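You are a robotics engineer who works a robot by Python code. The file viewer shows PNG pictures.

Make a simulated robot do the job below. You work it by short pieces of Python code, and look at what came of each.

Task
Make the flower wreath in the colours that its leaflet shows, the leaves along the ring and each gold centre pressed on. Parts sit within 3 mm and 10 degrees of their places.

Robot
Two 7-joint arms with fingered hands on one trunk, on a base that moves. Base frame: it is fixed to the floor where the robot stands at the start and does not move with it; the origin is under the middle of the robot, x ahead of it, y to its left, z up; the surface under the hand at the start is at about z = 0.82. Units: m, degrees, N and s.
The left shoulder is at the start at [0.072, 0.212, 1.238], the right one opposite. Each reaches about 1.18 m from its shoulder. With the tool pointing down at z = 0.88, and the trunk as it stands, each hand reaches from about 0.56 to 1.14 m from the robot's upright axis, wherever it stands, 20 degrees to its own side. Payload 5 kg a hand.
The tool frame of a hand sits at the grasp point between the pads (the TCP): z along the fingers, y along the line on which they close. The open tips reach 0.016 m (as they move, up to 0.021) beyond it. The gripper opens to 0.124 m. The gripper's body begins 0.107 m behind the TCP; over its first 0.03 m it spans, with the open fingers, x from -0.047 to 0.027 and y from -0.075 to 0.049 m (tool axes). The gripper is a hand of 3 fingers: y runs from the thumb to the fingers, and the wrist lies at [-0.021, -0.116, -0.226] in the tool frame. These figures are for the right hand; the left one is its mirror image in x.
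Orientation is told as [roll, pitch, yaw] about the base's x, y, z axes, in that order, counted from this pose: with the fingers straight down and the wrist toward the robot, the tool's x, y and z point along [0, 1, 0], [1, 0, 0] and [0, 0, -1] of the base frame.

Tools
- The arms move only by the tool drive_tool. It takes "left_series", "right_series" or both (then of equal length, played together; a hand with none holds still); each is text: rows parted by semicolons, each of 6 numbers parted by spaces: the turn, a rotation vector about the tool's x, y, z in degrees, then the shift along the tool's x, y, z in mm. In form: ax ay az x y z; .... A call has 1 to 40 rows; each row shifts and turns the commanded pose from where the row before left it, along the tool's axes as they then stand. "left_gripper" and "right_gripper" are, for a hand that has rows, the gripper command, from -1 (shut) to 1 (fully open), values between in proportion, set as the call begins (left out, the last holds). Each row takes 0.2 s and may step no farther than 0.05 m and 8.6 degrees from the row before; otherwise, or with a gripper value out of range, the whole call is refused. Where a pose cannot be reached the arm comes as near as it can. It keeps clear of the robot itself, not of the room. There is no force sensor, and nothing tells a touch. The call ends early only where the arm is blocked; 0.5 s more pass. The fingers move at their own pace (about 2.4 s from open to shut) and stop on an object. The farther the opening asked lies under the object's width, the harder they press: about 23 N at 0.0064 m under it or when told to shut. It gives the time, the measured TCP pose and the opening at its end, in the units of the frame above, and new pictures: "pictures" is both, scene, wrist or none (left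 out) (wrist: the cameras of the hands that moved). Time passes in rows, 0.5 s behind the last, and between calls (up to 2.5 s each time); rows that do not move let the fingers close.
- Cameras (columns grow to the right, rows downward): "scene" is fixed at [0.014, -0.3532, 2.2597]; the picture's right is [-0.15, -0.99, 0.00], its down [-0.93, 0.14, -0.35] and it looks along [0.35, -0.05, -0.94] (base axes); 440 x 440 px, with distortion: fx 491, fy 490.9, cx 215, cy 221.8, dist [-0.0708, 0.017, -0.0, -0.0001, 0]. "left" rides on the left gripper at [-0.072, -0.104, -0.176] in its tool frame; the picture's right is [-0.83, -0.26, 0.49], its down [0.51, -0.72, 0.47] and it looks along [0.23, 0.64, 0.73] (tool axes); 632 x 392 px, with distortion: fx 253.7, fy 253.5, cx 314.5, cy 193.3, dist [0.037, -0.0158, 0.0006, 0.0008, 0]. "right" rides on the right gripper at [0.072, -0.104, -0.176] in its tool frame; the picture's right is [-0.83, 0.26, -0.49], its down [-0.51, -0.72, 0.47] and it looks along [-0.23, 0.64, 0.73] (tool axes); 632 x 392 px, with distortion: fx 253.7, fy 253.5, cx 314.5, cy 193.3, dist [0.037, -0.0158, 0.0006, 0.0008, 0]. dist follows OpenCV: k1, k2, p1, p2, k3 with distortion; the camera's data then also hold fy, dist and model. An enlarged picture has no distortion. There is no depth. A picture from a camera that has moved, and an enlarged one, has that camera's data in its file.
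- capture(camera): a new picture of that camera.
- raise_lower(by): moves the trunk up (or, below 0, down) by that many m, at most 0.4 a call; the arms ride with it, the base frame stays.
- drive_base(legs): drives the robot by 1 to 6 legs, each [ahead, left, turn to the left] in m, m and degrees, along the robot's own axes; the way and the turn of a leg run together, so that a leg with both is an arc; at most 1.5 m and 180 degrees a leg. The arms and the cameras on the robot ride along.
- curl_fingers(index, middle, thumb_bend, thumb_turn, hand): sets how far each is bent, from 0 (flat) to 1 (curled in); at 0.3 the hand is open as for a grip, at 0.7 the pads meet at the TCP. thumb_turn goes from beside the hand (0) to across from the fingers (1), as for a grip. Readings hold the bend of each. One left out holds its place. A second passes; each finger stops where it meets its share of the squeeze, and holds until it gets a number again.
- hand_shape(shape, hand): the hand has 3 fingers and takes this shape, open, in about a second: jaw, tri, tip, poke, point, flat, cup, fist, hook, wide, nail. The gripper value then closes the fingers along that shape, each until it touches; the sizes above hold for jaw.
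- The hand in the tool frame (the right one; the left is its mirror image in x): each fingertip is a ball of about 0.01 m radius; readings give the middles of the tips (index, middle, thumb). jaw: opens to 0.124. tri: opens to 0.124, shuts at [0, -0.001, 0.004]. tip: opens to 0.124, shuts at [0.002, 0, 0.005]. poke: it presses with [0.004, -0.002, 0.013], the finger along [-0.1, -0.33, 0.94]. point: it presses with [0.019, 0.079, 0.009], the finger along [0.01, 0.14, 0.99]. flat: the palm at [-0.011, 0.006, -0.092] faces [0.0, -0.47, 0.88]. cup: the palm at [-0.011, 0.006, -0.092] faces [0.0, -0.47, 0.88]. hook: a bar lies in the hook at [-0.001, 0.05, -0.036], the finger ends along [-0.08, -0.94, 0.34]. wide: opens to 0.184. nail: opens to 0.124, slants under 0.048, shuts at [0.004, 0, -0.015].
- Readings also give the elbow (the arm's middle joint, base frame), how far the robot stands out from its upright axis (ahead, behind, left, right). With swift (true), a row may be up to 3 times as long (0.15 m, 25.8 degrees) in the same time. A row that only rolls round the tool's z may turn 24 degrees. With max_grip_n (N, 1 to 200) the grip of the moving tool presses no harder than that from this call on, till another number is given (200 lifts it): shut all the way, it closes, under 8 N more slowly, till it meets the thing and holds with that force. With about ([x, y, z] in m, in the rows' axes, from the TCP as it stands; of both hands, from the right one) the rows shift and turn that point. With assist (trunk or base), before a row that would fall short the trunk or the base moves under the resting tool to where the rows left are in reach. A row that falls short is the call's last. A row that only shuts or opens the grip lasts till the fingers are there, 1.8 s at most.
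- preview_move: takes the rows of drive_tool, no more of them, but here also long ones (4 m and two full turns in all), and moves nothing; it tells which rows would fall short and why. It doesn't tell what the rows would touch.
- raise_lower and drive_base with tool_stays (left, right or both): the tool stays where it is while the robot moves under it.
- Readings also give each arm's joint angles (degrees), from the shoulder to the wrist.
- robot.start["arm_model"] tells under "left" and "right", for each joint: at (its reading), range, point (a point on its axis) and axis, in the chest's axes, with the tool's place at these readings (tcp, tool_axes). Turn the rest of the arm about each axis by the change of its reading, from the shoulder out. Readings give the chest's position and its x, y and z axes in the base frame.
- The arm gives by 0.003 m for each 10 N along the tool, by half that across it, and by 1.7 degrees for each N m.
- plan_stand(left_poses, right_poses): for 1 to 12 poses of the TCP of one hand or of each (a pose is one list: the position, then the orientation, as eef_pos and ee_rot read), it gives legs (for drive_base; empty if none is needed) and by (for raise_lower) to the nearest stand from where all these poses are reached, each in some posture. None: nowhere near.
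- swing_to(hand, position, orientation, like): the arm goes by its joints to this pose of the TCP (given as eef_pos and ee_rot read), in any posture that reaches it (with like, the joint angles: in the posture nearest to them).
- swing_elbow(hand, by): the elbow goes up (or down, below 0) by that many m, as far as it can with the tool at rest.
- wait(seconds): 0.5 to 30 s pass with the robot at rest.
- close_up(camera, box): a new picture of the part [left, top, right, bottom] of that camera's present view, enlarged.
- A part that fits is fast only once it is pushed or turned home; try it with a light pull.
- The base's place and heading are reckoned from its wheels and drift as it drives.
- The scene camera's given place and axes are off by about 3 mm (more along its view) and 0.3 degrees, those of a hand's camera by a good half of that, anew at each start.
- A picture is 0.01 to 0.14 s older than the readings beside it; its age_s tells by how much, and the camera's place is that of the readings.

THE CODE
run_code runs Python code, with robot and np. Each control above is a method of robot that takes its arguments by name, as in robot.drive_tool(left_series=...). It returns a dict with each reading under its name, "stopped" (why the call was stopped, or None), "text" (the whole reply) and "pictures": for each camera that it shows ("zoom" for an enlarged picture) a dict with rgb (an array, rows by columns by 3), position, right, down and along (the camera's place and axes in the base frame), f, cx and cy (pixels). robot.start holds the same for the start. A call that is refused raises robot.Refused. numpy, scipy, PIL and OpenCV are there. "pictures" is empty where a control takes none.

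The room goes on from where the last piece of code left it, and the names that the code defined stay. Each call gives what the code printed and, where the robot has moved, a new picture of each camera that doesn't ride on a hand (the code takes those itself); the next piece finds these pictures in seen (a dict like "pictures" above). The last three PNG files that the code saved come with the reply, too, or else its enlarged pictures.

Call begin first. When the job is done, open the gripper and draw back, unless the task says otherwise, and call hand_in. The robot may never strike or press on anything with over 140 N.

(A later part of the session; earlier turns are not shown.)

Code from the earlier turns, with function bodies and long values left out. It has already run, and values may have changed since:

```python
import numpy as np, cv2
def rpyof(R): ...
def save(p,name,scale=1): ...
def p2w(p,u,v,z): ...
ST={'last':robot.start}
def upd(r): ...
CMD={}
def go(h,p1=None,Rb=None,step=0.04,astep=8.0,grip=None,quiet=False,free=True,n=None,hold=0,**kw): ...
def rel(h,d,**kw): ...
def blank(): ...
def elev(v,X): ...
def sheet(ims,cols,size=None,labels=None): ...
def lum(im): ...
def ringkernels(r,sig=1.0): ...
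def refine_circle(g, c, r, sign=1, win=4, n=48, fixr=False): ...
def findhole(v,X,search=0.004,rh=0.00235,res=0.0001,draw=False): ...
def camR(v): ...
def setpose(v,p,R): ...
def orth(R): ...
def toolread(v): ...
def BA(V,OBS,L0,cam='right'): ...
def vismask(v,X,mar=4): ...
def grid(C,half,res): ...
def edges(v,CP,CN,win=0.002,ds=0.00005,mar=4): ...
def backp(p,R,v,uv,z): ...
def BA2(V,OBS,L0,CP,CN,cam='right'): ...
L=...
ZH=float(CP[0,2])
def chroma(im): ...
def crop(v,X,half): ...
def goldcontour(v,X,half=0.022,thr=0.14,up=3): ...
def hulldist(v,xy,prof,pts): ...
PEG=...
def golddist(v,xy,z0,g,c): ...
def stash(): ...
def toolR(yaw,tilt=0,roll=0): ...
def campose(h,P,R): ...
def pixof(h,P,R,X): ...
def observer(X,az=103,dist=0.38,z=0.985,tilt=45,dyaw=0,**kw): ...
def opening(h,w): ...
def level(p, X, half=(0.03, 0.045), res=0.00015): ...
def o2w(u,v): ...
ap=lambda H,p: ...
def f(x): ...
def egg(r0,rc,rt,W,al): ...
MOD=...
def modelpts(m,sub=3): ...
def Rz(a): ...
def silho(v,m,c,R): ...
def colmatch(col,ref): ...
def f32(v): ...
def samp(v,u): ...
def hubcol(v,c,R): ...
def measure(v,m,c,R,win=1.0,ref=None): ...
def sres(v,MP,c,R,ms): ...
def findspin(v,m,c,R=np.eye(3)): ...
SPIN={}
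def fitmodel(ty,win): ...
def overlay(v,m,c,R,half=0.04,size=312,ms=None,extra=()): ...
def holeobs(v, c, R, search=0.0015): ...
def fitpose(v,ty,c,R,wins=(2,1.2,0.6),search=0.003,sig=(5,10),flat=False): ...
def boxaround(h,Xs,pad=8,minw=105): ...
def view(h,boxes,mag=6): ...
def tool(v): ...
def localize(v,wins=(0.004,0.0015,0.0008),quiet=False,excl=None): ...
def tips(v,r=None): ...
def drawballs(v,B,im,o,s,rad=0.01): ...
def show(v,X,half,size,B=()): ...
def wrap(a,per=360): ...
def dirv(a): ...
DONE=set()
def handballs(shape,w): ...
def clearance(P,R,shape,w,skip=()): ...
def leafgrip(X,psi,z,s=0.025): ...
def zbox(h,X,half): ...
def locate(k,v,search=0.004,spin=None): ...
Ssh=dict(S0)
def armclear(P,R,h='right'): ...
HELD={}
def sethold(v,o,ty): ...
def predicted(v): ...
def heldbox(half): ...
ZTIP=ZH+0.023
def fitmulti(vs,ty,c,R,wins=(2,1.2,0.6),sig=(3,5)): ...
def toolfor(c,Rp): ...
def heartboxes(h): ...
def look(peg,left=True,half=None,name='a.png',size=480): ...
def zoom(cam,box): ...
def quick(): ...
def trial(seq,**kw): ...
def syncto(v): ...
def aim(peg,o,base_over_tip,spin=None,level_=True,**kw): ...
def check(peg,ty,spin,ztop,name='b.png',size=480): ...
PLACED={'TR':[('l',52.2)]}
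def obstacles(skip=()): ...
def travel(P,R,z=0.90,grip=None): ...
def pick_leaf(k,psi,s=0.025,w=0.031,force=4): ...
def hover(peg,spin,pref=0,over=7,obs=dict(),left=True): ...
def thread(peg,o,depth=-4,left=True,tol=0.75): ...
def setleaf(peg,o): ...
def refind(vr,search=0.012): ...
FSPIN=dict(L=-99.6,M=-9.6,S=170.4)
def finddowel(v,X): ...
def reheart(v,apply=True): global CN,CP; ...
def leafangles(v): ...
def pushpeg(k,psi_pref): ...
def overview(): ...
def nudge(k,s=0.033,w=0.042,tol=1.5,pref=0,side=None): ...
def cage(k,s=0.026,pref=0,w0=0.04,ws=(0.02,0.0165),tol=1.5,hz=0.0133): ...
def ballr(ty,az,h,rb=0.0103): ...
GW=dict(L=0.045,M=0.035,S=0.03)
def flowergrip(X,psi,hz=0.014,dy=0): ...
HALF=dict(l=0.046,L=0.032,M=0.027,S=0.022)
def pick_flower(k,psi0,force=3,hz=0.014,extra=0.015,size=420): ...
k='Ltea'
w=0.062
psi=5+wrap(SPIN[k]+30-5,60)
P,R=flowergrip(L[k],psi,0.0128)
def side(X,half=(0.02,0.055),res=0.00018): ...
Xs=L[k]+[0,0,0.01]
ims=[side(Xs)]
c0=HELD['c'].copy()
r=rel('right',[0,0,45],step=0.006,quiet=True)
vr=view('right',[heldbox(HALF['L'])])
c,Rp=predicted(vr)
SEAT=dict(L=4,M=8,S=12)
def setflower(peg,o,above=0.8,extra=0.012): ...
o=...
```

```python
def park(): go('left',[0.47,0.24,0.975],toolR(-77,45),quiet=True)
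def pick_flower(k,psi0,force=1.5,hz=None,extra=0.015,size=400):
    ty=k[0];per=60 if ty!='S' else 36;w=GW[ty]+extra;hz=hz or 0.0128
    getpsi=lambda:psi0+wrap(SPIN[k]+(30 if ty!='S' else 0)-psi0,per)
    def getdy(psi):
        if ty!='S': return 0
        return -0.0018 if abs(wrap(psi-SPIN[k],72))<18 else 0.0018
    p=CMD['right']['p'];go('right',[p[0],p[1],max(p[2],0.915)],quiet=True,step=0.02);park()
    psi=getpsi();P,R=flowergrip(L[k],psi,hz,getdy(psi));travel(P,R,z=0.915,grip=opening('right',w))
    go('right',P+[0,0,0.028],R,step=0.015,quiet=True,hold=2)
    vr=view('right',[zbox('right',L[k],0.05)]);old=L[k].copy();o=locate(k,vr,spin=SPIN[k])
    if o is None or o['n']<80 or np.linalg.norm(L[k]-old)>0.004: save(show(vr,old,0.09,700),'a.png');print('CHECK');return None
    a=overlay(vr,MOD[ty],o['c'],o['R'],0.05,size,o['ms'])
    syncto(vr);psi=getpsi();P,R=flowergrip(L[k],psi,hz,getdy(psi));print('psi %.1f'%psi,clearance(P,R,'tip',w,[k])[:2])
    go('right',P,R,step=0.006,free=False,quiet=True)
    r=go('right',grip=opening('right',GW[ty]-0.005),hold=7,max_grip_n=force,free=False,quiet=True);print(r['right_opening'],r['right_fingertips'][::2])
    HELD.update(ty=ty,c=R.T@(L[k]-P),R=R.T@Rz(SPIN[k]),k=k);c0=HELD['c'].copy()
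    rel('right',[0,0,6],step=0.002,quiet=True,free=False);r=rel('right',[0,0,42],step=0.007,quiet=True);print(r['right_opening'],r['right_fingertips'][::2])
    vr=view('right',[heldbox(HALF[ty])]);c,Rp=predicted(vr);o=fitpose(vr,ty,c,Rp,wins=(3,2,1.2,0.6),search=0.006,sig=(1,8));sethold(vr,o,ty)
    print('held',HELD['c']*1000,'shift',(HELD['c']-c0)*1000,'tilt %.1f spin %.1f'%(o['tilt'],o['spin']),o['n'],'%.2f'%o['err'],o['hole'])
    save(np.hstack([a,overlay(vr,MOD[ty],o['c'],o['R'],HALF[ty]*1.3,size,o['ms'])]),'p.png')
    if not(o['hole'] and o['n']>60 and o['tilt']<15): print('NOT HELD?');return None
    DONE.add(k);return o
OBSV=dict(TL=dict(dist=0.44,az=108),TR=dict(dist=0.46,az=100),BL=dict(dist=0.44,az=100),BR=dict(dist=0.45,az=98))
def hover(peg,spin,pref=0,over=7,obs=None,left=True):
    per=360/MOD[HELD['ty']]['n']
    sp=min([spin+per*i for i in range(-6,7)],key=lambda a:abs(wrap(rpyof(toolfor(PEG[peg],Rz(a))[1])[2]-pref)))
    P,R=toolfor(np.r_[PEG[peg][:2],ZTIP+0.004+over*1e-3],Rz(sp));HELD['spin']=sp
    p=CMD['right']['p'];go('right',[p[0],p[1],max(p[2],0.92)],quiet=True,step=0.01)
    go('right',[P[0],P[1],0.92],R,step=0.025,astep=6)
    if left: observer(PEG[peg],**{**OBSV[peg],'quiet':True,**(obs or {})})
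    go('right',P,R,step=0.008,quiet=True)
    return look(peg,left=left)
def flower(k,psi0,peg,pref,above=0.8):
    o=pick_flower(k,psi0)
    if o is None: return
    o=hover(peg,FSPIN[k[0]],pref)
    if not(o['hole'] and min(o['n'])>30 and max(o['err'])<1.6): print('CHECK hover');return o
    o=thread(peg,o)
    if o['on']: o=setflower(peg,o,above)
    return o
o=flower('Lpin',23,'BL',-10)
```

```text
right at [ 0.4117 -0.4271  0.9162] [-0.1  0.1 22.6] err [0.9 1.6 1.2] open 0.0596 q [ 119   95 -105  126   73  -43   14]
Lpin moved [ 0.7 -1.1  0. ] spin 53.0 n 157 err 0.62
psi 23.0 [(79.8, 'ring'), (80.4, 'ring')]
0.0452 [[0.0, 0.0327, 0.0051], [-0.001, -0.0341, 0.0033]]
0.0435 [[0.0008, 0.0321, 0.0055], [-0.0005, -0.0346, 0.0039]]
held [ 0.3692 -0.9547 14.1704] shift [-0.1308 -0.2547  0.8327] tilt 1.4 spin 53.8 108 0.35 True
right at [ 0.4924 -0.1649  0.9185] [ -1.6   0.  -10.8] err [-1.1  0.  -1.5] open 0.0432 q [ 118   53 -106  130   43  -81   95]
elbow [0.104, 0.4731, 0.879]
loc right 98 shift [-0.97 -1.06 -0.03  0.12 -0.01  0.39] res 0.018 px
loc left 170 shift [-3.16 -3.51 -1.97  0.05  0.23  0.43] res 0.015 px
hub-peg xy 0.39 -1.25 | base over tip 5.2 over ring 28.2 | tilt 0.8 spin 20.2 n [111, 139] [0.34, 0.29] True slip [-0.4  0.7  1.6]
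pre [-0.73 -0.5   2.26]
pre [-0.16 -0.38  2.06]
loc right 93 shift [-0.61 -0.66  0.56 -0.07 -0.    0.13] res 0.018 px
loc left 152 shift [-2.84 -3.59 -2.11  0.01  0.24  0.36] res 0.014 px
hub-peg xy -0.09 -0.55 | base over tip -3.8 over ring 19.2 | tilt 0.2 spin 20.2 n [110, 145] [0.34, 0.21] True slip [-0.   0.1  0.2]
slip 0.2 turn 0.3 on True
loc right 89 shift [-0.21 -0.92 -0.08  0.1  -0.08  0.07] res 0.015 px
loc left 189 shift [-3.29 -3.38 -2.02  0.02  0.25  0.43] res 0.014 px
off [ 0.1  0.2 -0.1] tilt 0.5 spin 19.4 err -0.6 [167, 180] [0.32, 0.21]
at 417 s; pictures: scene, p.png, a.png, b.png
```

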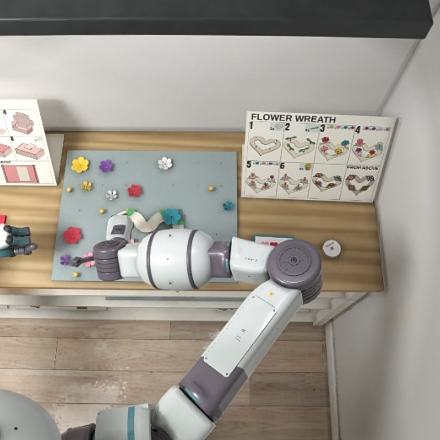

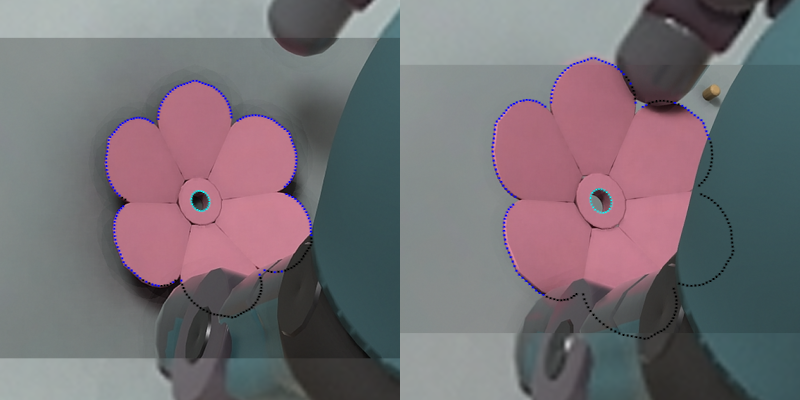

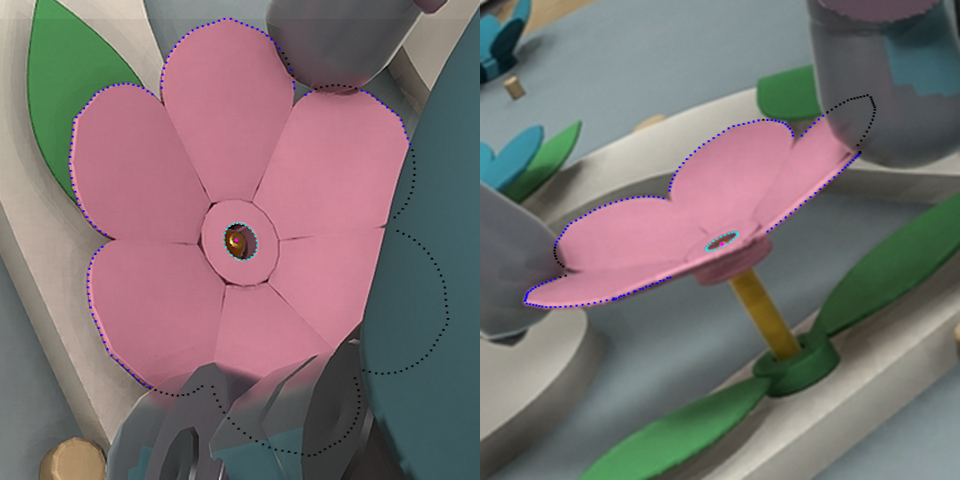

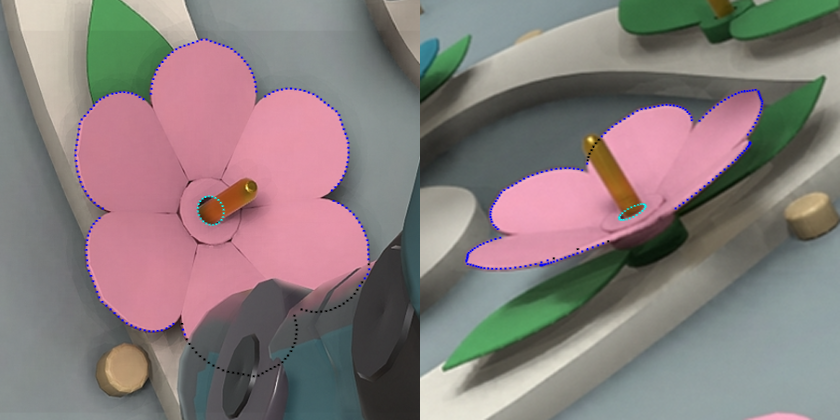

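```python
E0=p2w(Ssh,57,185,0.822);E1=p2w(Ssh,36,99,1.082);print(E0,E1,p2w(Ssh,63,133,0.822))
LL=np.vstack([np.linspace(E0,E1,15)+s*np.array([0.165,0.986,0]) for s in(0,0.03,0.06,0.1)])
def leftleaflet(P,R):
    A=np.array([[0.072,-0.104,-0.176],[0.05,-0.11,-0.2],[0,0.07,-0.05],[0,0.05,-0.1],[0,-0.06,-0.05],[0,-0.03,-0.13],[-0.02,-0.116,-0.226],[0,0.05,0]])@R.T+P
    return np.linalg.norm(A[:,None]-LL[None],axis=2).min(1).round(3)
for k,ps in(('Lred',40),('Lyel',18),('Lyel',78),('Syel',-25),('Syel',11),('Mpur',4),('Mpur',-56)): print(k,ps,leftleaflet(*flowergrip(L[k],ps)))
o=flower('Lred',40,'TL',-10)
```

```text
[0.7403 0.0463 0.822 ] [0.8901 0.0243 1.082 ] [0.9321 0.0191 0.822 ]
Lred 40 [0.37  0.377 0.147 0.186 0.253 0.261 0.37  0.145]
Lyel 18 [0.16  0.177 0.087 0.064 0.105 0.098 0.208 0.101]
Lyel 78 [0.205 0.208 0.027 0.025 0.135 0.106 0.199 0.055]
Syel -25 [0.177 0.201 0.124 0.121 0.128 0.145 0.251 0.119]
Syel 11 [0.225 0.242 0.08  0.091 0.154 0.157 0.274 0.088]
Mpur 4 [0.186 0.21  0.164 0.153 0.176 0.174 0.264 0.171]
Mpur -56 [0.072 0.103 0.22  0.199 0.118 0.145 0.177 0.21 ]
right at [0.5606 0.0011 0.9151] [-0.1 -0.1 40.1] err [1.1 0.3 0.1] open 0.0574 q [ 121   39 -107  112   60  -46   47]
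Lred moved [ 0.5  0.5 -0.1] spin 10.4 n 154 err 0.62
psi 40.4 [(21.6, 'Mpin'), (40.1, 'Spur')]
0.0453 [[0.0008, 0.0309, 0.005], [0.0002, -0.0348, 0.0028]]
0.0448 [[0.0008, 0.0309, 0.005], [0.0002, -0.0348, 0.0028]]
held [-0.1008 -1.9667 13.9463] shift [-0.6008 -1.2667  0.6086] tilt 1.2 spin 10.8 107 0.29 True
right at [ 0.5965 -0.1584  0.9217] [ -1.   -0.1 -10.9] err [ 0.5 -0.7  1.7] open 0.0448 q [ 119   47 -105  115   48  -74   88]
elbow [0.1307, 0.4631, 0.8827]
loc right 51 shift [-1.07 -0.02  0.11 -0.01  0.08  0.21] res 0.017 px
loc left 175 shift [-3.11 -2.88 -1.82 -0.03  0.23  0.22] res 0.019 px
hub-peg xy -0.57 0.06 | base over tip 6.0 over ring 29.0 | tilt 0.3 spin -40.0 n [113, 149] [0.54, 0.35] True slip [-0.3  0.5  1.2]
pre [ 0.33 -0.38  1.96]
loc right 45 shift [-0.12 -0.79 -0.49 -0.07 -0.03  0.33] res 0.020 px
loc left 155 shift [-3.1  -2.69 -1.64 -0.04  0.25  0.2 ] res 0.017 px
hub-peg xy 0.41 -0.47 | base over tip -4.9 over ring 18.1 | tilt 1.1 spin -39.3 n [116, 149] [0.53, 0.34] True slip [ 0.3 -0.2 -0.2]
slip 0.4 turn 1.3 on True
loc right 45 shift [-0.72  0.39  0.04  0.01  0.02  0.16] res 0.016 px
loc left 158 shift [-2.53 -2.69 -1.42 -0.02  0.24  0.11] res 0.019 px
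off [-0.1  0.3 -0.1] tilt 0.6 spin -39.9 err 0.1 [168, 177] [0.38, 0.33]
at 443 s; pictures: scene, p.png, a.png, b.png
```

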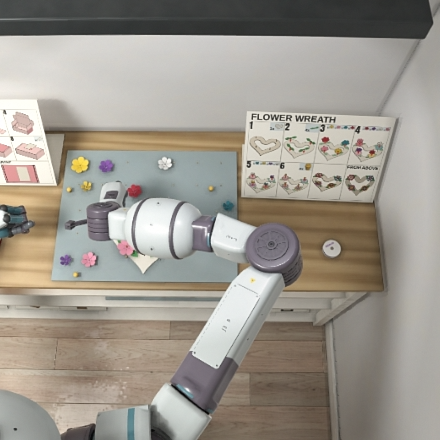

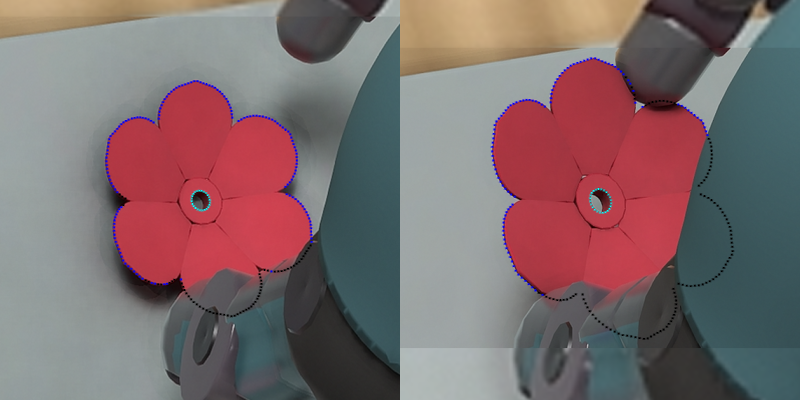

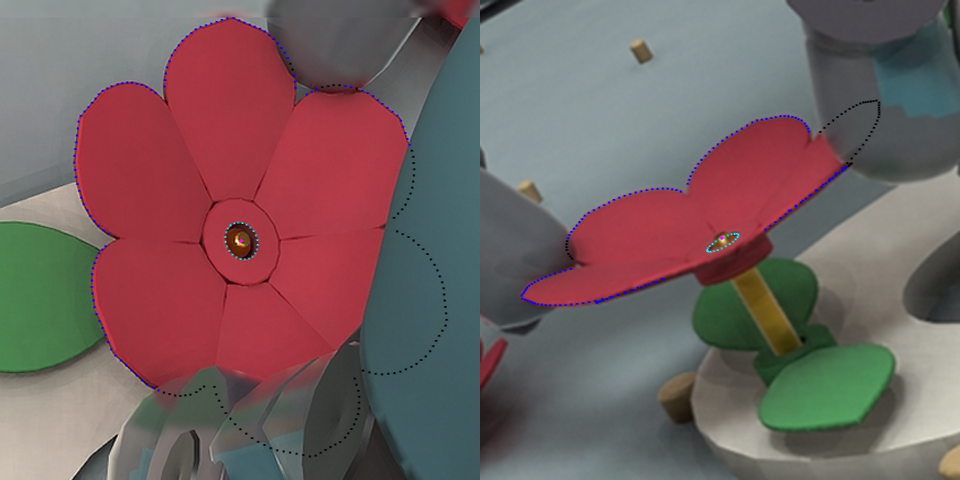

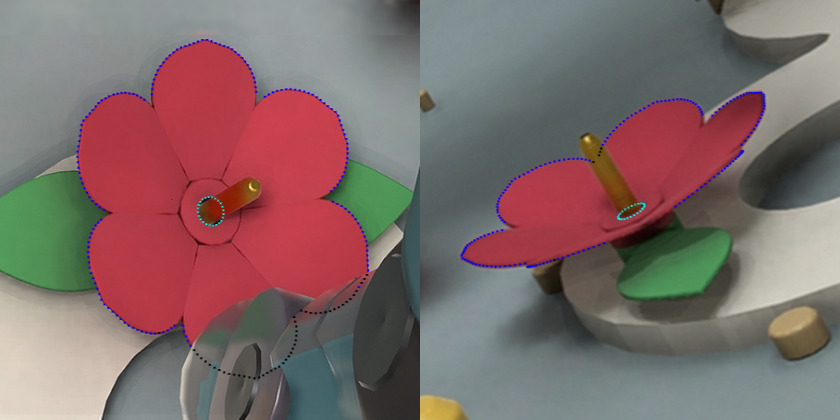

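```python
P,R=flowergrip(L['Lyel'],18);print([leftleaflet(P+[0,0,z],R).min() for z in(0,0.03,0.07)])
o=flower('Lyel',18,'BR',-10)
```

```text
[np.float64(0.064), np.float64(0.056), np.float64(0.053)]
right at [ 0.7993 -0.038   0.9162] [ 0.1  0.3 17.2] err [ 2.8 -0.5  1.2] open 0.0586 q [ 117   26 -102   74   69  -48   42]
Lyel moved [-0.2  0.2  0. ] spin 47.6 n 179 err 0.30
psi 17.6 [(13.3, 'Syel'), (21.7, 'pin')]
0.0438 [[0.0016, 0.0322, 0.0057], [-0.0001, -0.0347, 0.0041]]
0.0399 [[0.0012, 0.0289, 0.0046], [0.0002, -0.0313, 0.0043]]
held [ 0.5628 -0.7156 13.3608] shift [ 0.0628 -0.0156  0.0231] tilt 1.1 spin 47.8 1 0.02 False
NOT HELD?
at 455 s; pictures: scene, p.png
```

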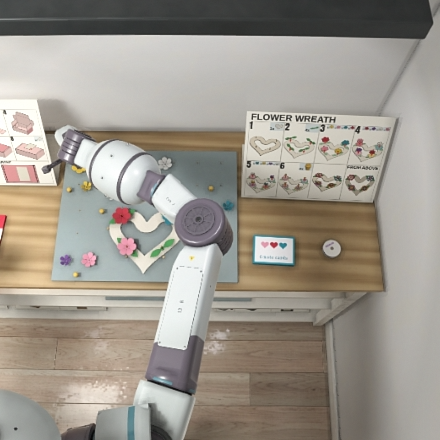

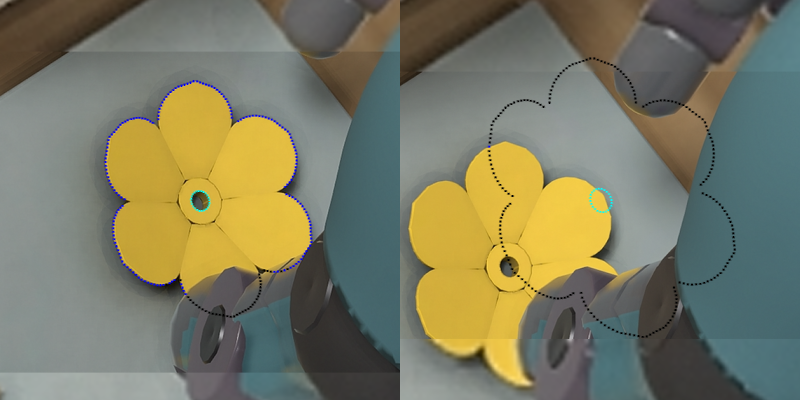

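```python
def flower(k,psi0,peg,pref,above=0.8,hz=None):
    o=pick_flower(k,psi0,hz=hz)
    if o is None: return
    o=hover(peg,FSPIN[k[0]],pref)
    if not(o['hole'] and min(o['n'])>30 and max(o['err'])<1.6): print('CHECK hover');return o
    o=thread(peg,o)
    if o['on']: o=setflower(peg,o,above)
    return o
o=flower('Lyel',18,'BR',-10,hz=0.0113)
```

```text
right at [ 0.7975 -0.0368  0.9155] [ 0.1  0.1 17.5] err [1.2 0.5 0.5] open 0.0576 q [ 117   26 -103   75   69  -47   42]
Lyel moved [-0.2 -1.7  0. ] spin 47.8 n 157 err 0.92
psi 17.8 [(12.3, 'Syel'), (22.5, 'pin')]
0.0463 [[0.0011, 0.0315, 0.0043], [-0.0002, -0.0342, 0.0031]]
0.046 [[0.0011, 0.0315, 0.0043], [-0.0002, -0.0341, 0.0028]]
held [ 0.2129 -1.2767 12.8448] shift [-0.2871 -0.5767  1.0071] tilt 3.3 spin 48.5 105 0.49 True
right at [ 0.4769 -0.2672  0.9184] [ -3.1  -1.3 -10.8] err [ 1.6  1.  -1.6] open 0.0459 q [ 120   67 -108  133   41  -76   86]
elbow [0.1345, 0.4321, 0.8656]
loc right 160 shift [-0.11 -1.61  0.24 -0.01  0.05  0.3 ] res 0.033 px
loc left 169 shift [-1.63 -3.2  -2.39  0.06  0.28  0.16] res 0.020 px
hub-peg xy 0.72 -2.99 | base over tip 5.6 over ring 28.6 | tilt 1.3 spin 19.8 n [121, 142] [0.41, 0.24] True slip [-0.5  0.8  1.6]
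pre [-1.   -0.88  2.01]
pre [-1.18 -0.04  2.29]
pre [ 0.14 -0.06  2.13]
loc right 153 shift [-0.17 -0.18 -0.24  0.02  0.04  0.19] res 0.034 px
loc left 164 shift [-1.6  -3.42 -2.52  0.08  0.28  0.16] res 0.016 px
hub-peg xy -0.33 0.05 | base over tip -4.5 over ring 18.5 | tilt 0.1 spin 20.1 n [118, 152] [0.37, 0.22] True slip [-0.   0.   0.1]
slip 0.1 turn 0.1 on True
loc right 153 shift [-0.49 -0.8  -0.3   0.01  0.08  0.21] res 0.032 px
loc left 158 shift [-1.68 -3.33 -2.45  0.07  0.26  0.17] res 0.017 px
off [-0.3  0.4 -0.1] tilt 0.5 spin 19.9 err -0.1 [177, 188] [0.24, 0.2]
at 482 s; pictures: scene, p.png, a.png, b.png
```

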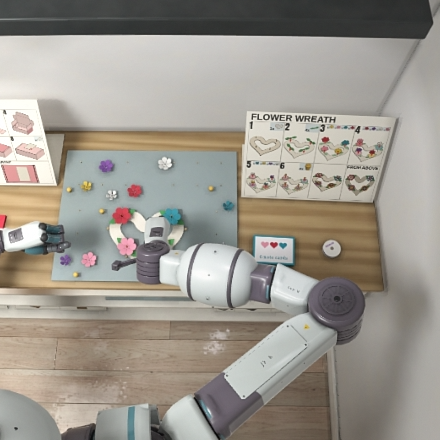

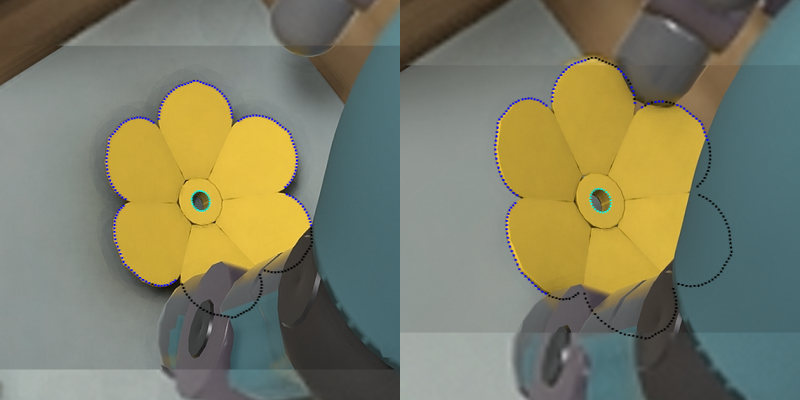

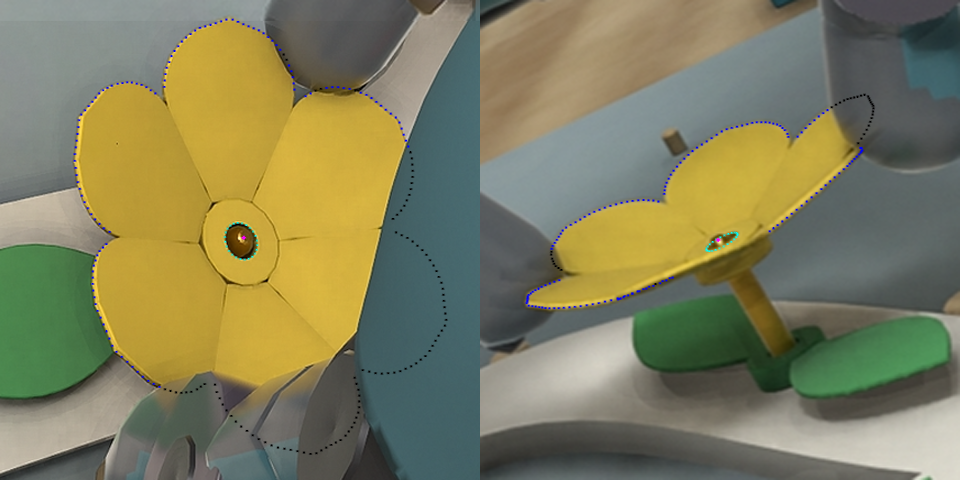

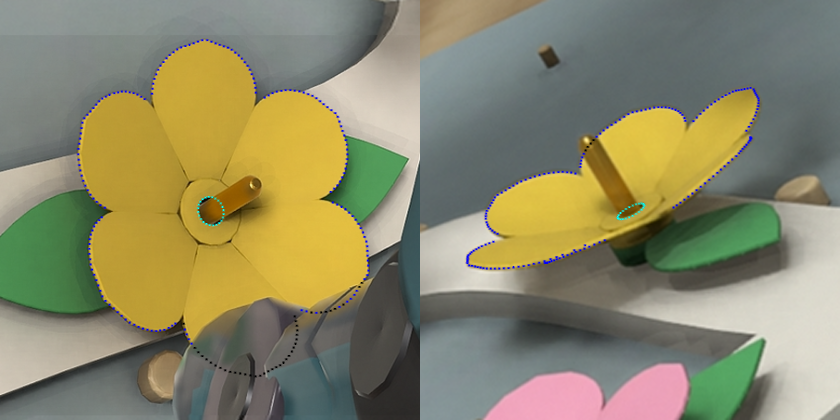

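```python
def lowest(peg):
    # lowest height of the held part's base over its seat at which the pads clear the flower below
    ty,sp=PLACED[peg][-1];m=MOD[ty];Pt=modelpts(m,sub=4)[0];pts=np.vstack([(Pt*f+(1-f)*Pt.mean(1,keepdims=True)).reshape(-1,3) for f in(1,0.7,0.4)])
    pts=pts@Rz(sp).T+PEG[peg]+[0,0,SEAT[ty]*1e-3+0.004];ft=np.array(ST['last']['right_fingertips'])
    for above in np.arange(0.8,12,0.2):
        P,R=toolfor(PEG[peg]+[0,0,(SEAT[HELD['ty']]+above+4)*1e-3],Rz(HELD['spin']))
        d=min(np.linalg.norm(pts-(P+R@(ft[j]+[0,sg*e,0])),axis=1).min()-rb for j,sg,rb in((0,1,0.0103),(2,-1,0.0113)) for e in(0,0.003,0.006))
        if d>0.0006: return above
def flower(k,psi0,peg,pref,hz=None):
    o=pick_flower(k,psi0,hz=hz)
    if o is None: return
    return place(peg,pref)
def place(peg,pref):
    o=hover(peg,FSPIN[HELD['ty']],pref)
    if not(o['hole'] and min(o['n'])>30 and max(o['err'])<1.6): print('CHECK hover');return o
    o=thread(peg,o)
    if o['on']:
        ab=lowest(peg);print('release %.1f above the seat'%ab);o=setflower(peg,o,min(ab,23-SEAT[HELD['ty']]-4.5),extra=0.010)
    return o
GW['M']=0.036
o=flower('Mwhi',31,'TR',20,hz=0.012)
```

```text
right at [ 0.7579 -0.311   0.916 ] [ 0.3  0.  30.8] err [ 0.4 -0.5  1. ] open 0.0509 q [ 117   50 -102   77   96  -41   -6]
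Mwhi moved [ 0.7 -0.1 -0. ] spin 1.3 n 210 err 0.24
psi 31.3 [(21.1, 'pin'), (32.8, 'pin')]
0.0357 [[0.0018, 0.0263, 0.005], [-0.0003, -0.0303, 0.0038]]
0.0348 [[0.0018, 0.0263, 0.005], [-0.0003, -0.0303, 0.0038]]
held [-0.0113 -1.7539 13.9246] shift [-0.5113 -1.0539  1.3869] tilt 1.0 spin 2.9 140 0.26 True
right at [ 0.5696 -0.3087  0.9202] [-0.8  0.6 18.4] err [0.2 0.1 0.2] open 0.0348 q [ 122   68 -108  114   64  -46   38]
elbow [0.1921, 0.387, 0.8773]
loc right 169 shift [-0.57 -0.03 -0.22 -0.01 -0.1   0.42] res 0.038 px
loc left 165 shift [-3.32 -2.69 -2.74  0.    0.17  0.25] res 0.019 px
hub-peg xy 0.87 -0.28 | base over tip 4.7 over ring 27.7 | tilt 0.9 spin -9.7 n [142, 117] [0.24, 0.15] True slip [-0.3  0.5  1.1]
pre [-0.43  0.74  2.51]
pre [-0.6  -0.32  2.82]
loc right 156 shift [-0.81 -0.41  0.58  0.06 -0.06  0.15] res 0.042 px
loc left 161 shift [-3.55 -2.63 -2.51  0.03  0.15  0.3 ] res 0.018 px
hub-peg xy -0.46 -0.06 | base over tip -3.4 over ring 19.6 | tilt 0.4 spin -10.2 n [142, 120] [0.27, 0.18] True slip [-0.1  0.  -0. ]
slip 0.1 turn 0.6 on True
release 4.6 above the seat
loc right 174 shift [-0.5  -0.55 -0.48  0.01 -0.27  0.29] res 0.039 px
loc left 161 shift [-3.34 -2.72 -2.64  0.    0.16  0.24] res 0.015 px
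off [-0.1  0.2 -0.2] tilt 0.6 spin -9.5 err 0.4 [192, 165] [0.25, 0.22]
at 508 s; pictures: scene, p.png, a.png, b.png
```

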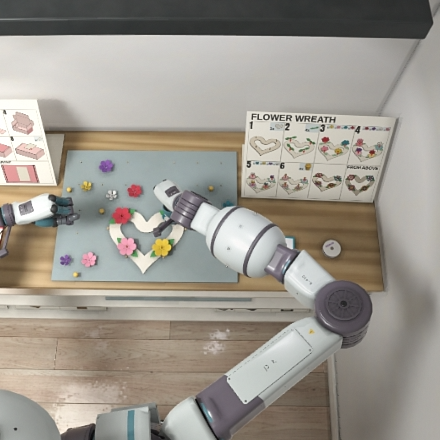

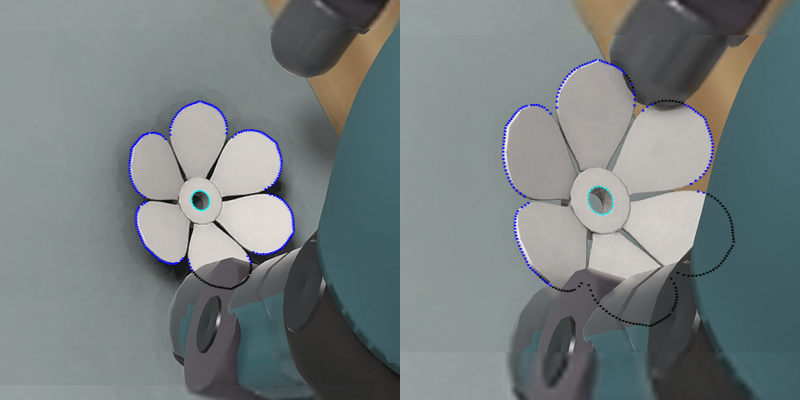

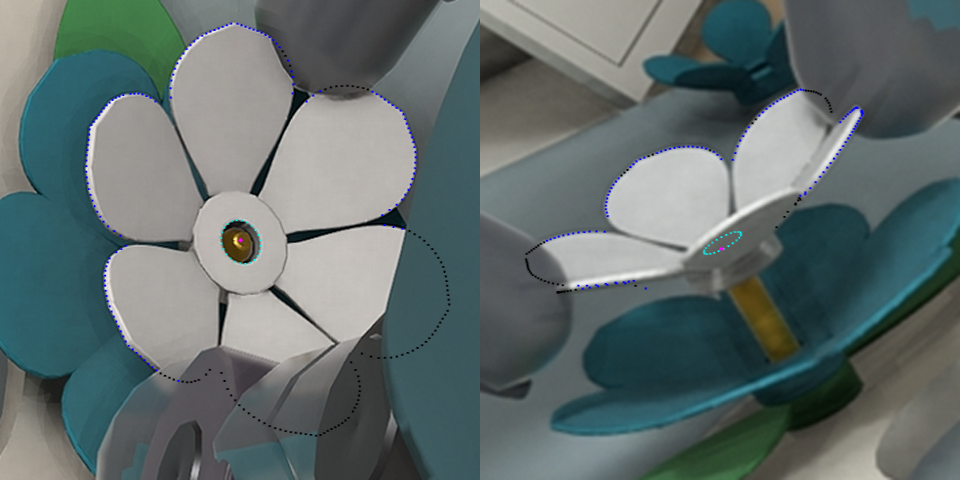

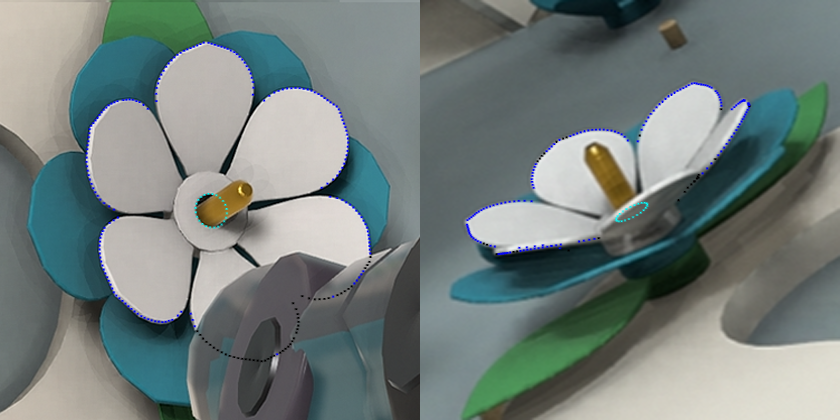

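```python
def options(k):
    per=60 if k[0]!='S' else 36;out=[]
    for i in range(-4,5):
        psi=wrap(SPIN[k]+(30 if k[0]!='S' else 0),per)+per*i
        if abs(psi)<90: out.append((round(psi),clearance(*flowergrip(L[k],psi,0.012),'tip',GW[k[0]]+0.015,[k])[0]))
    print(k,out)
for k in('Mred','Mpur','Mpin'): options(k)
assert clearance(*flowergrip(L['Mred'],-22,0.012),'tip',0.051,['Mred'])[0][0]>3
o=flower('Mred',-22,'BR',20,hz=0.012)
```

```text
Mred [(-82, (8.9, 'Swhi')), (-22, (9.5, 'L@TL')), (38, (-5.2, 'pin'))]
Mpur [(-56, (21.7, 'pin')), (4, (7.5, 'pin')), (64, (18.7, 'pin'))]
Mpin [(-48, (3.0, 'g3')), (12, (31.1, 'g3')), (72, (7.0, 'Spur'))]
right at [ 0.6765 -0.2046  0.9138] [ -0.2   0.1 -22.3] err [ 0.4 -0.4 -1.2] open 0.0493 q [ 120   44 -105  102   51  -73   90]
Mred moved [ 1.1 -0.1 -0. ] spin 8.1 n 206 err 0.60
psi -21.9 [(10.3, 'L@TL'), (14.7, 'leaf@TL')]
0.0373 [[0.0007, 0.0281, 0.0051], [0.0, -0.0291, 0.0021]]
0.0372 [[0.001, 0.027, 0.0046], [0.0, -0.0291, 0.0021]]
held [ 0.038  -0.8879 13.5135] shift [-0.462  -0.1879  0.9758] tilt 0.7 spin 9.2 149 0.27 True
right at [ 0.4763 -0.2676  0.9192] [-0.  -0.7 18.5] err [ 1.4  0.7 -0.8] open 0.0372 q [ 122   74 -110  129   52  -50   51]
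elbow [0.1334, 0.4381, 0.866]
loc right 121 shift [-0.08 -1.22  0.29  0.1  -0.05  0.43] res 0.021 px
loc left 141 shift [-1.78 -3.8  -1.82  0.15  0.16  0.28] res 0.017 px
hub-peg xy 0.93 -1.24 | base over tip 5.9 over ring 28.9 | tilt 0.1 spin 50.4 n [139, 148] [0.31, 0.24] True slip [-0.3  0.6  1.3]
pre [-0.28 -1.06  1.01]
pre [ 0.15 -0.19  2.56]
loc right 117 shift [-0.23 -0.08  0.09  0.04  0.04  0.25] res 0.023 px
loc left 156 shift [-2.17 -3.73 -2.13  0.16  0.17  0.32] res 0.017 px
hub-peg xy 0.09 0.07 | base over tip -3.9 over ring 19.1 | tilt 0.2 spin 50.5 n [139, 147] [0.47, 0.25] True slip [-0.  -0.  -0.1]
slip 0.1 turn 0.2 on True
release 3.8 above the seat
loc right 129 shift [ 0.14 -0.71 -0.25  0.15 -0.03  0.17] res 0.022 px
loc left 156 shift [-2.25 -3.74 -2.13  0.14  0.18  0.31] res 0.017 px
off [ 0.6 -0.1 -0.2] tilt 0.2 spin 49.9 err -0.1 [192, 188] [0.29, 0.17]
at 534 s; pictures: scene, p.png, a.png, b.png
```

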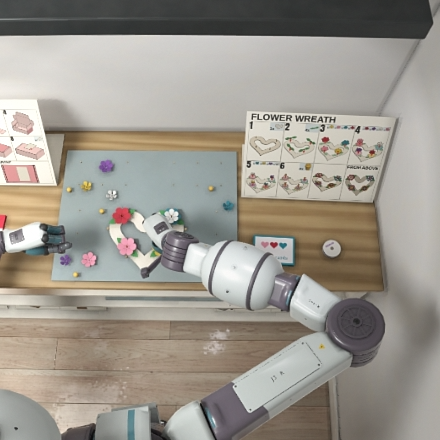

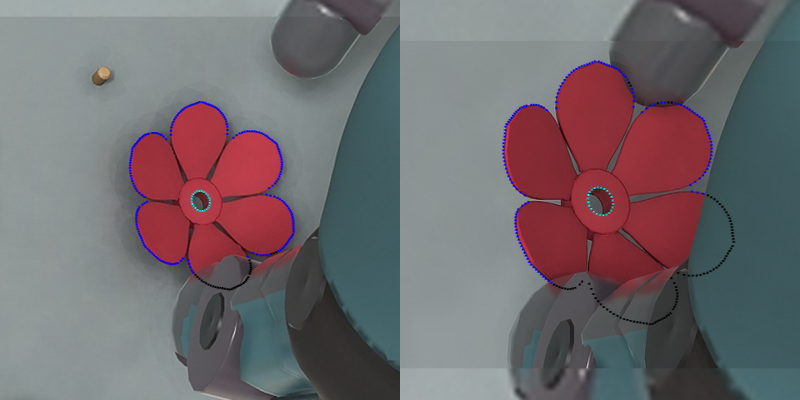

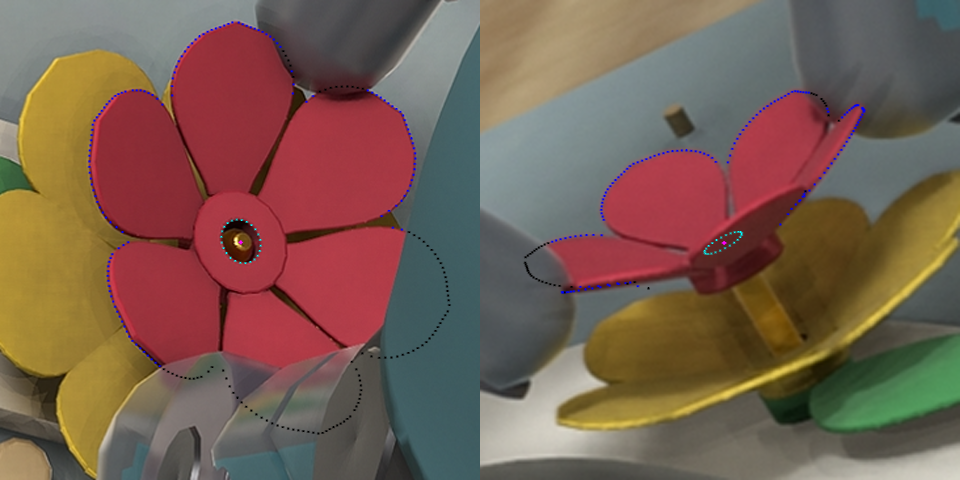

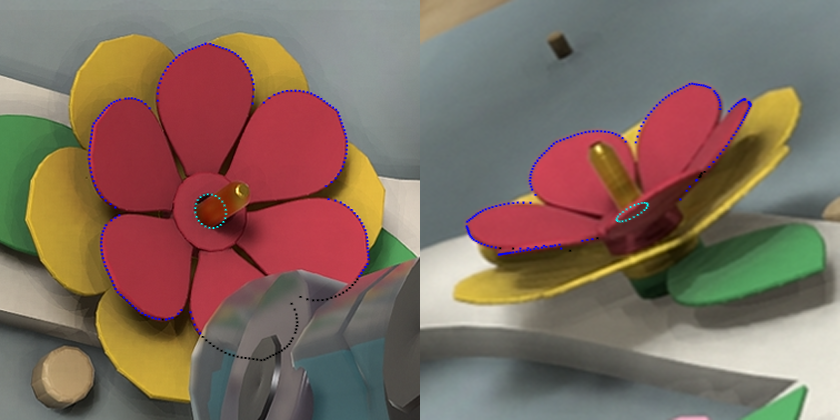

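```python
P,R=flowergrip(L['Mpur'],64);print([leftleaflet(P+[0,0,z],R).min() for z in(0,0.03,0.07)])
o=flower('Mpur',64,'BL',20,hz=0.012)
```

```text
[np.float64(0.099), np.float64(0.095), np.float64(0.093)]
right at [ 0.779  -0.1204  0.9122] [ 0.5  0.1 63.9] err [ 1.  -0.2 -2.8] open 0.0506 q [114  32 -97  63 116 -51 -43]
Mpur moved [1.1 1.2 0.1] spin 34.8 n 202 err 0.53
psi 64.8 [(20.0, 'pin'), (30.9, 'pin')]
0.0365 [[0.0015, 0.0288, 0.0055], [0.0001, -0.0278, 0.0041]]
0.0364 [[0.0009, 0.0273, 0.005], [-0.0001, -0.0301, 0.0038]]
held [ 0.4067 -0.8124 13.4911] shift [-0.0933 -0.1124  0.9534] tilt 3.2 spin 35.3 138 0.29 True
right at [ 0.4942 -0.1654  0.9202] [-1.7  2.6 19.2] err [ 0.2 -1.1  0.2] open 0.0363 q [ 127   58 -114  127   52  -56   63]
elbow [0.1074, 0.4788, 0.8802]
loc right 61 shift [-0.28 -1.13 -0.11  0.01  0.05  0.16] res 0.026 px
loc left 126 shift [-2.23 -2.44 -2.17  0.02  0.25  0.14] res 0.016 px
hub-peg xy 0.50 -1.37 | base over tip 5.3 over ring 28.3 | tilt 0.8 spin -9.9 n [150, 142] [0.39, 0.33] True slip [-0.5  0.6  1.3]
pre [0.03 0.03 2.11]
loc right 53 shift [-0.78 -1.54  0.71 -0.06 -0.06  0.2 ] res 0.033 px
loc left 115 shift [-2.17 -2.42 -1.99  0.    0.25  0.12] res 0.014 px
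hub-peg xy -0.24 -0.57 | base over tip -3.0 over ring 20.0 | tilt 2.4 spin -9.4 n [146, 137] [0.71, 0.36] True slip [ 0.4 -0.2 -0.3]
slip 0.5 turn 2.7 on True
release 6.6 above the seat
loc right 77 shift [-0.27 -0.69  0.21  0.    0.16  0.12] res 0.014 px
loc left 148 shift [-2.32 -2.4  -2.09  0.01  0.24  0.16] res 0.016 px
off [-0.3 -0.4 -0.1] tilt 0.1 spin -11.2 err -1.2 [200, 174] [0.24, 0.26]
at 561 s; pictures: scene, p.png, a.png, b.png
```

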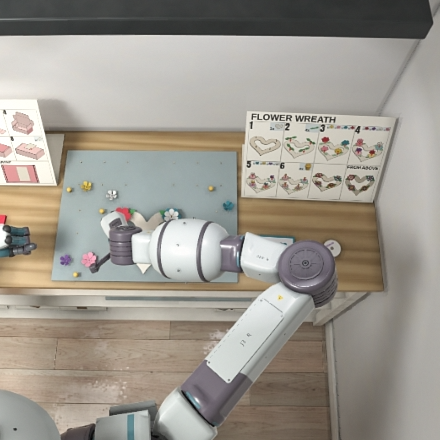

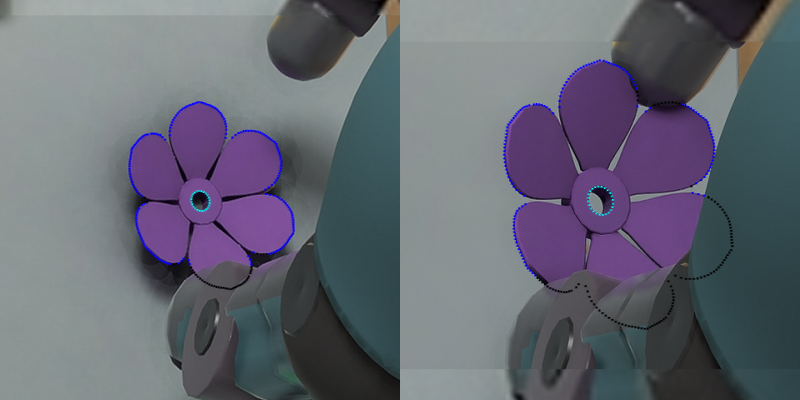

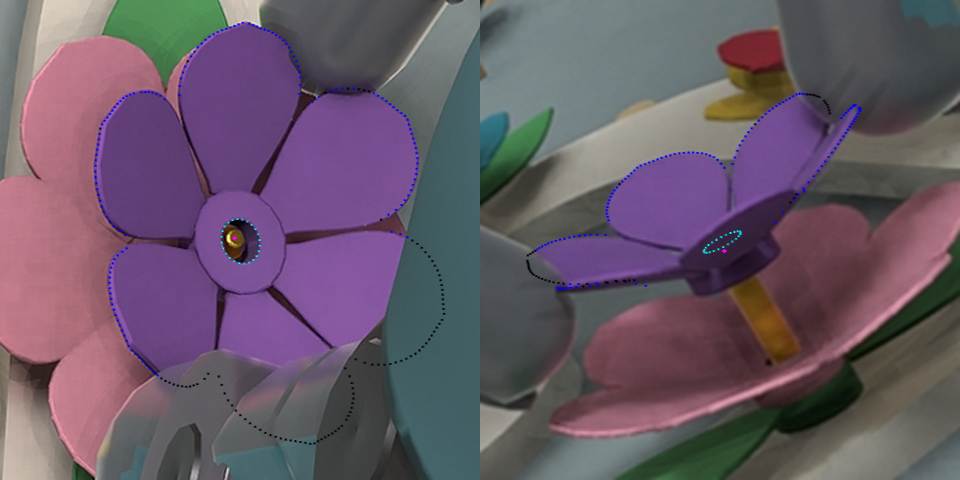

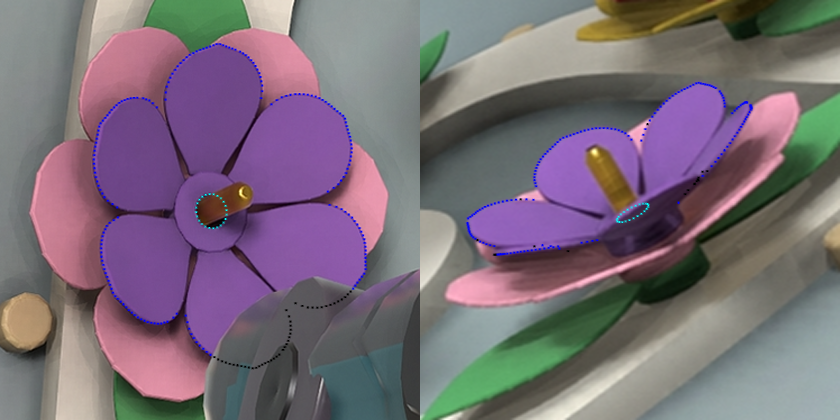

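```python
o=flower('Mpin',12,'TL',20,hz=0.012)
for k in('Swhi','Spur','Syel','Stea'): options(k)
```

```text
right at [ 0.4745 -0.0446  0.9184] [-0.2 -0.1 12.2] err [0.6 1.  3.4] open 0.049 q [ 124   43 -110  130   44  -69   87]
Mpin moved [-0.2 -0.2 -0. ] spin 42.0 n 195 err 0.28
psi 12.0 [(31.3, 'g3'), (40.8, 'Spur')]
0.0335 [[0.0008, 0.0285, 0.0055], [-0.0001, -0.0283, 0.0044]]
0.0331 [[0.0008, 0.0285, 0.0055], [-0.0001, -0.0283, 0.0044]]
held [ 0.145  -0.3501 14.278 ] shift [-0.355   0.3499  1.7403] tilt 1.9 spin 43.2 137 0.31 True
right at [ 0.5945 -0.1578  0.9182] [-1.2  1.3 18.6] err [-0.2 -0.4 -1.8] open 0.0331 q [ 127   51 -114  113   57  -50   58]
elbow [0.136, 0.466, 0.8828]
loc right 50 shift [-0.19 -0.63 -0.25  0.03  0.    0.08] res 0.018 px
loc left 147 shift [-1.44 -2.45 -2.22 -0.02  0.1   0.24] res 0.019 px
hub-peg xy 0.42 0.17 | base over tip 5.6 over ring 28.6 | tilt 0.7 spin 49.6 n [137, 140] [0.25, 0.2] True slip [-0.2  0.3  0.8]
pre [-0.61 -0.11  0.79]
loc right 47 shift [-0.68 -0.4  -0.32  0.    0.03 -0.07] res 0.015 px
loc left 126 shift [-0.73 -2.68 -2.89  0.01  0.2   0.12] res 0.019 px
hub-peg xy -0.23 -0.23 | base over tip -4.9 over ring 18.1 | tilt 0.3 spin 50.0 n [139, 146] [0.19, 0.17] True slip [-0.1  0.1  0.2]
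slip 0.3 turn 0.3 on True
release 5.2 above the seat
loc right 50 shift [-0.2  -0.26 -0.16  0.12  0.   -0.04] res 0.024 px
loc left 138 shift [-0.72 -2.77 -3.01  0.01  0.2   0.07] res 0.018 px
off [ 0.1 -0.5 -0.1] tilt 0.4 spin 50.5 err 0.5 [196, 177] [0.25, 0.18]
Swhi [(-85, (20.1, 'pin')), (-49, (7.8, 'g2')), (-13, (11.3, 'g2')), (23, (4.3, 'L@TL')), (59, (16.4, 'pin'))]
Spur [(-55, (44.1, 'g3')), (-19, (24.4, 'g3')), (17, (5.4, 'g3')), (53, (9.8, 'g3')), (89, (30.5, 'g3'))]
Syel [(-61, (10.1, 'g1')), (-25, (29.9, 'g1')), (11, (14.1, 'pin')), (47, (-2.8, 'pin')), (83, (-0.1, 'g1'))]
Stea [(-83, (-3.6, 'pin')), (-47, (6.8, 'pin')), (-11, (26.1, 'pin')), (25, (16.4, 'g4')), (61, (15.2, 'pin'))]
at 585 s; pictures: scene, p.png, a.png, b.png
```

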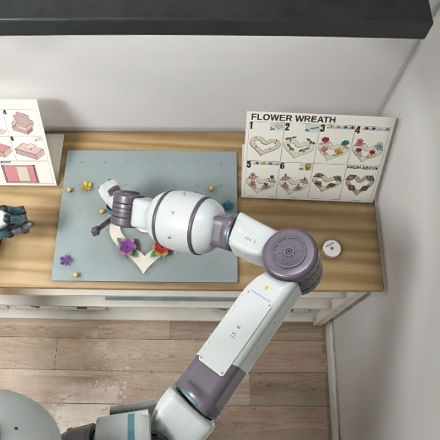

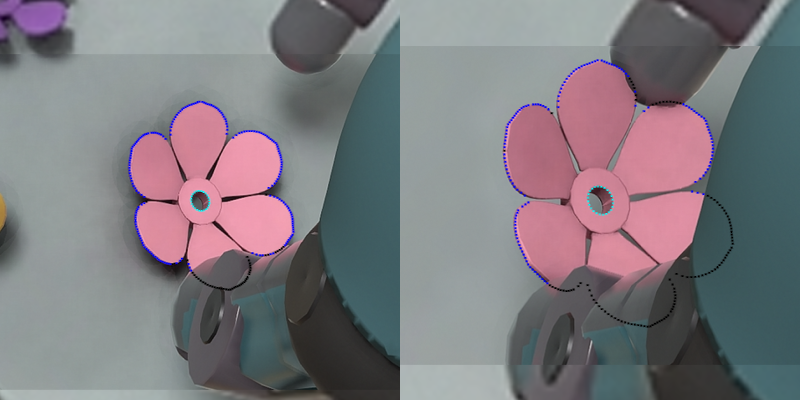

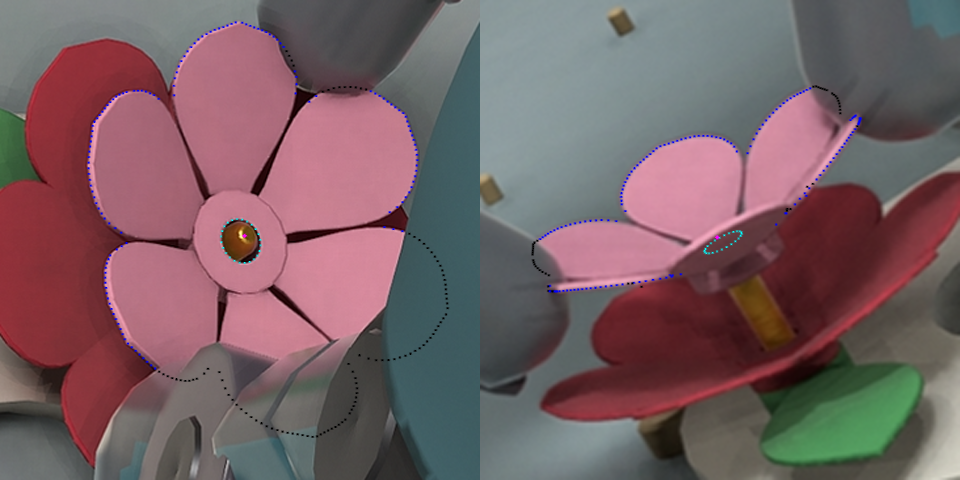

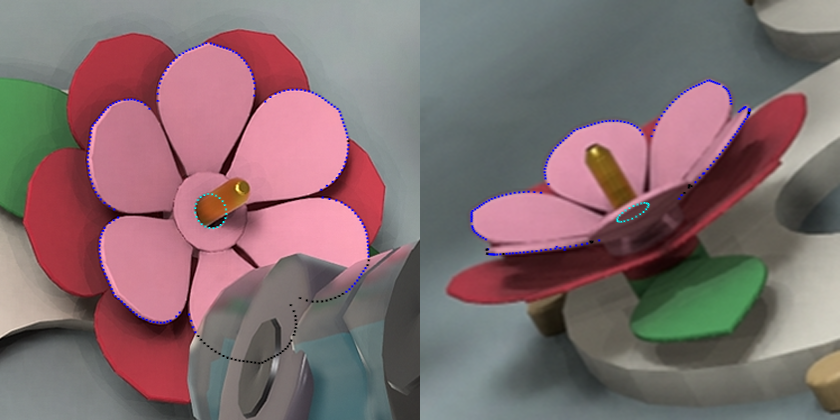

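```python
GW['S']=0.029
o=flower('Stea',25,'BR',-4,hz=0.0117)
```

```text
right at [ 0.5787 -0.4873  0.9138] [ 0.3  0.3 25.6] err [ 0.6  0.1 -1.2] open 0.041 q [ 129   77 -116   98   96  -39   -8]
Stea moved [ 1.3  0.3 -0. ] spin 61.4 n 247 err 0.57
psi 25.4 [(17.2, 'g4'), (29.7, 'pin')]
0.0263 [[0.0022, 0.0212, 0.0047], [0.0002, -0.0231, 0.0031]]
0.0264 [[0.0025, 0.022, 0.0049], [-0.0005, -0.0229, 0.0031]]
held [ 0.3051  0.7964 12.3569] shift [-0.1949 -0.3036  0.1192] tilt 1.9 spin 56.8 3 0.23 False
NOT HELD?
at 597 s; pictures: scene, p.png
```

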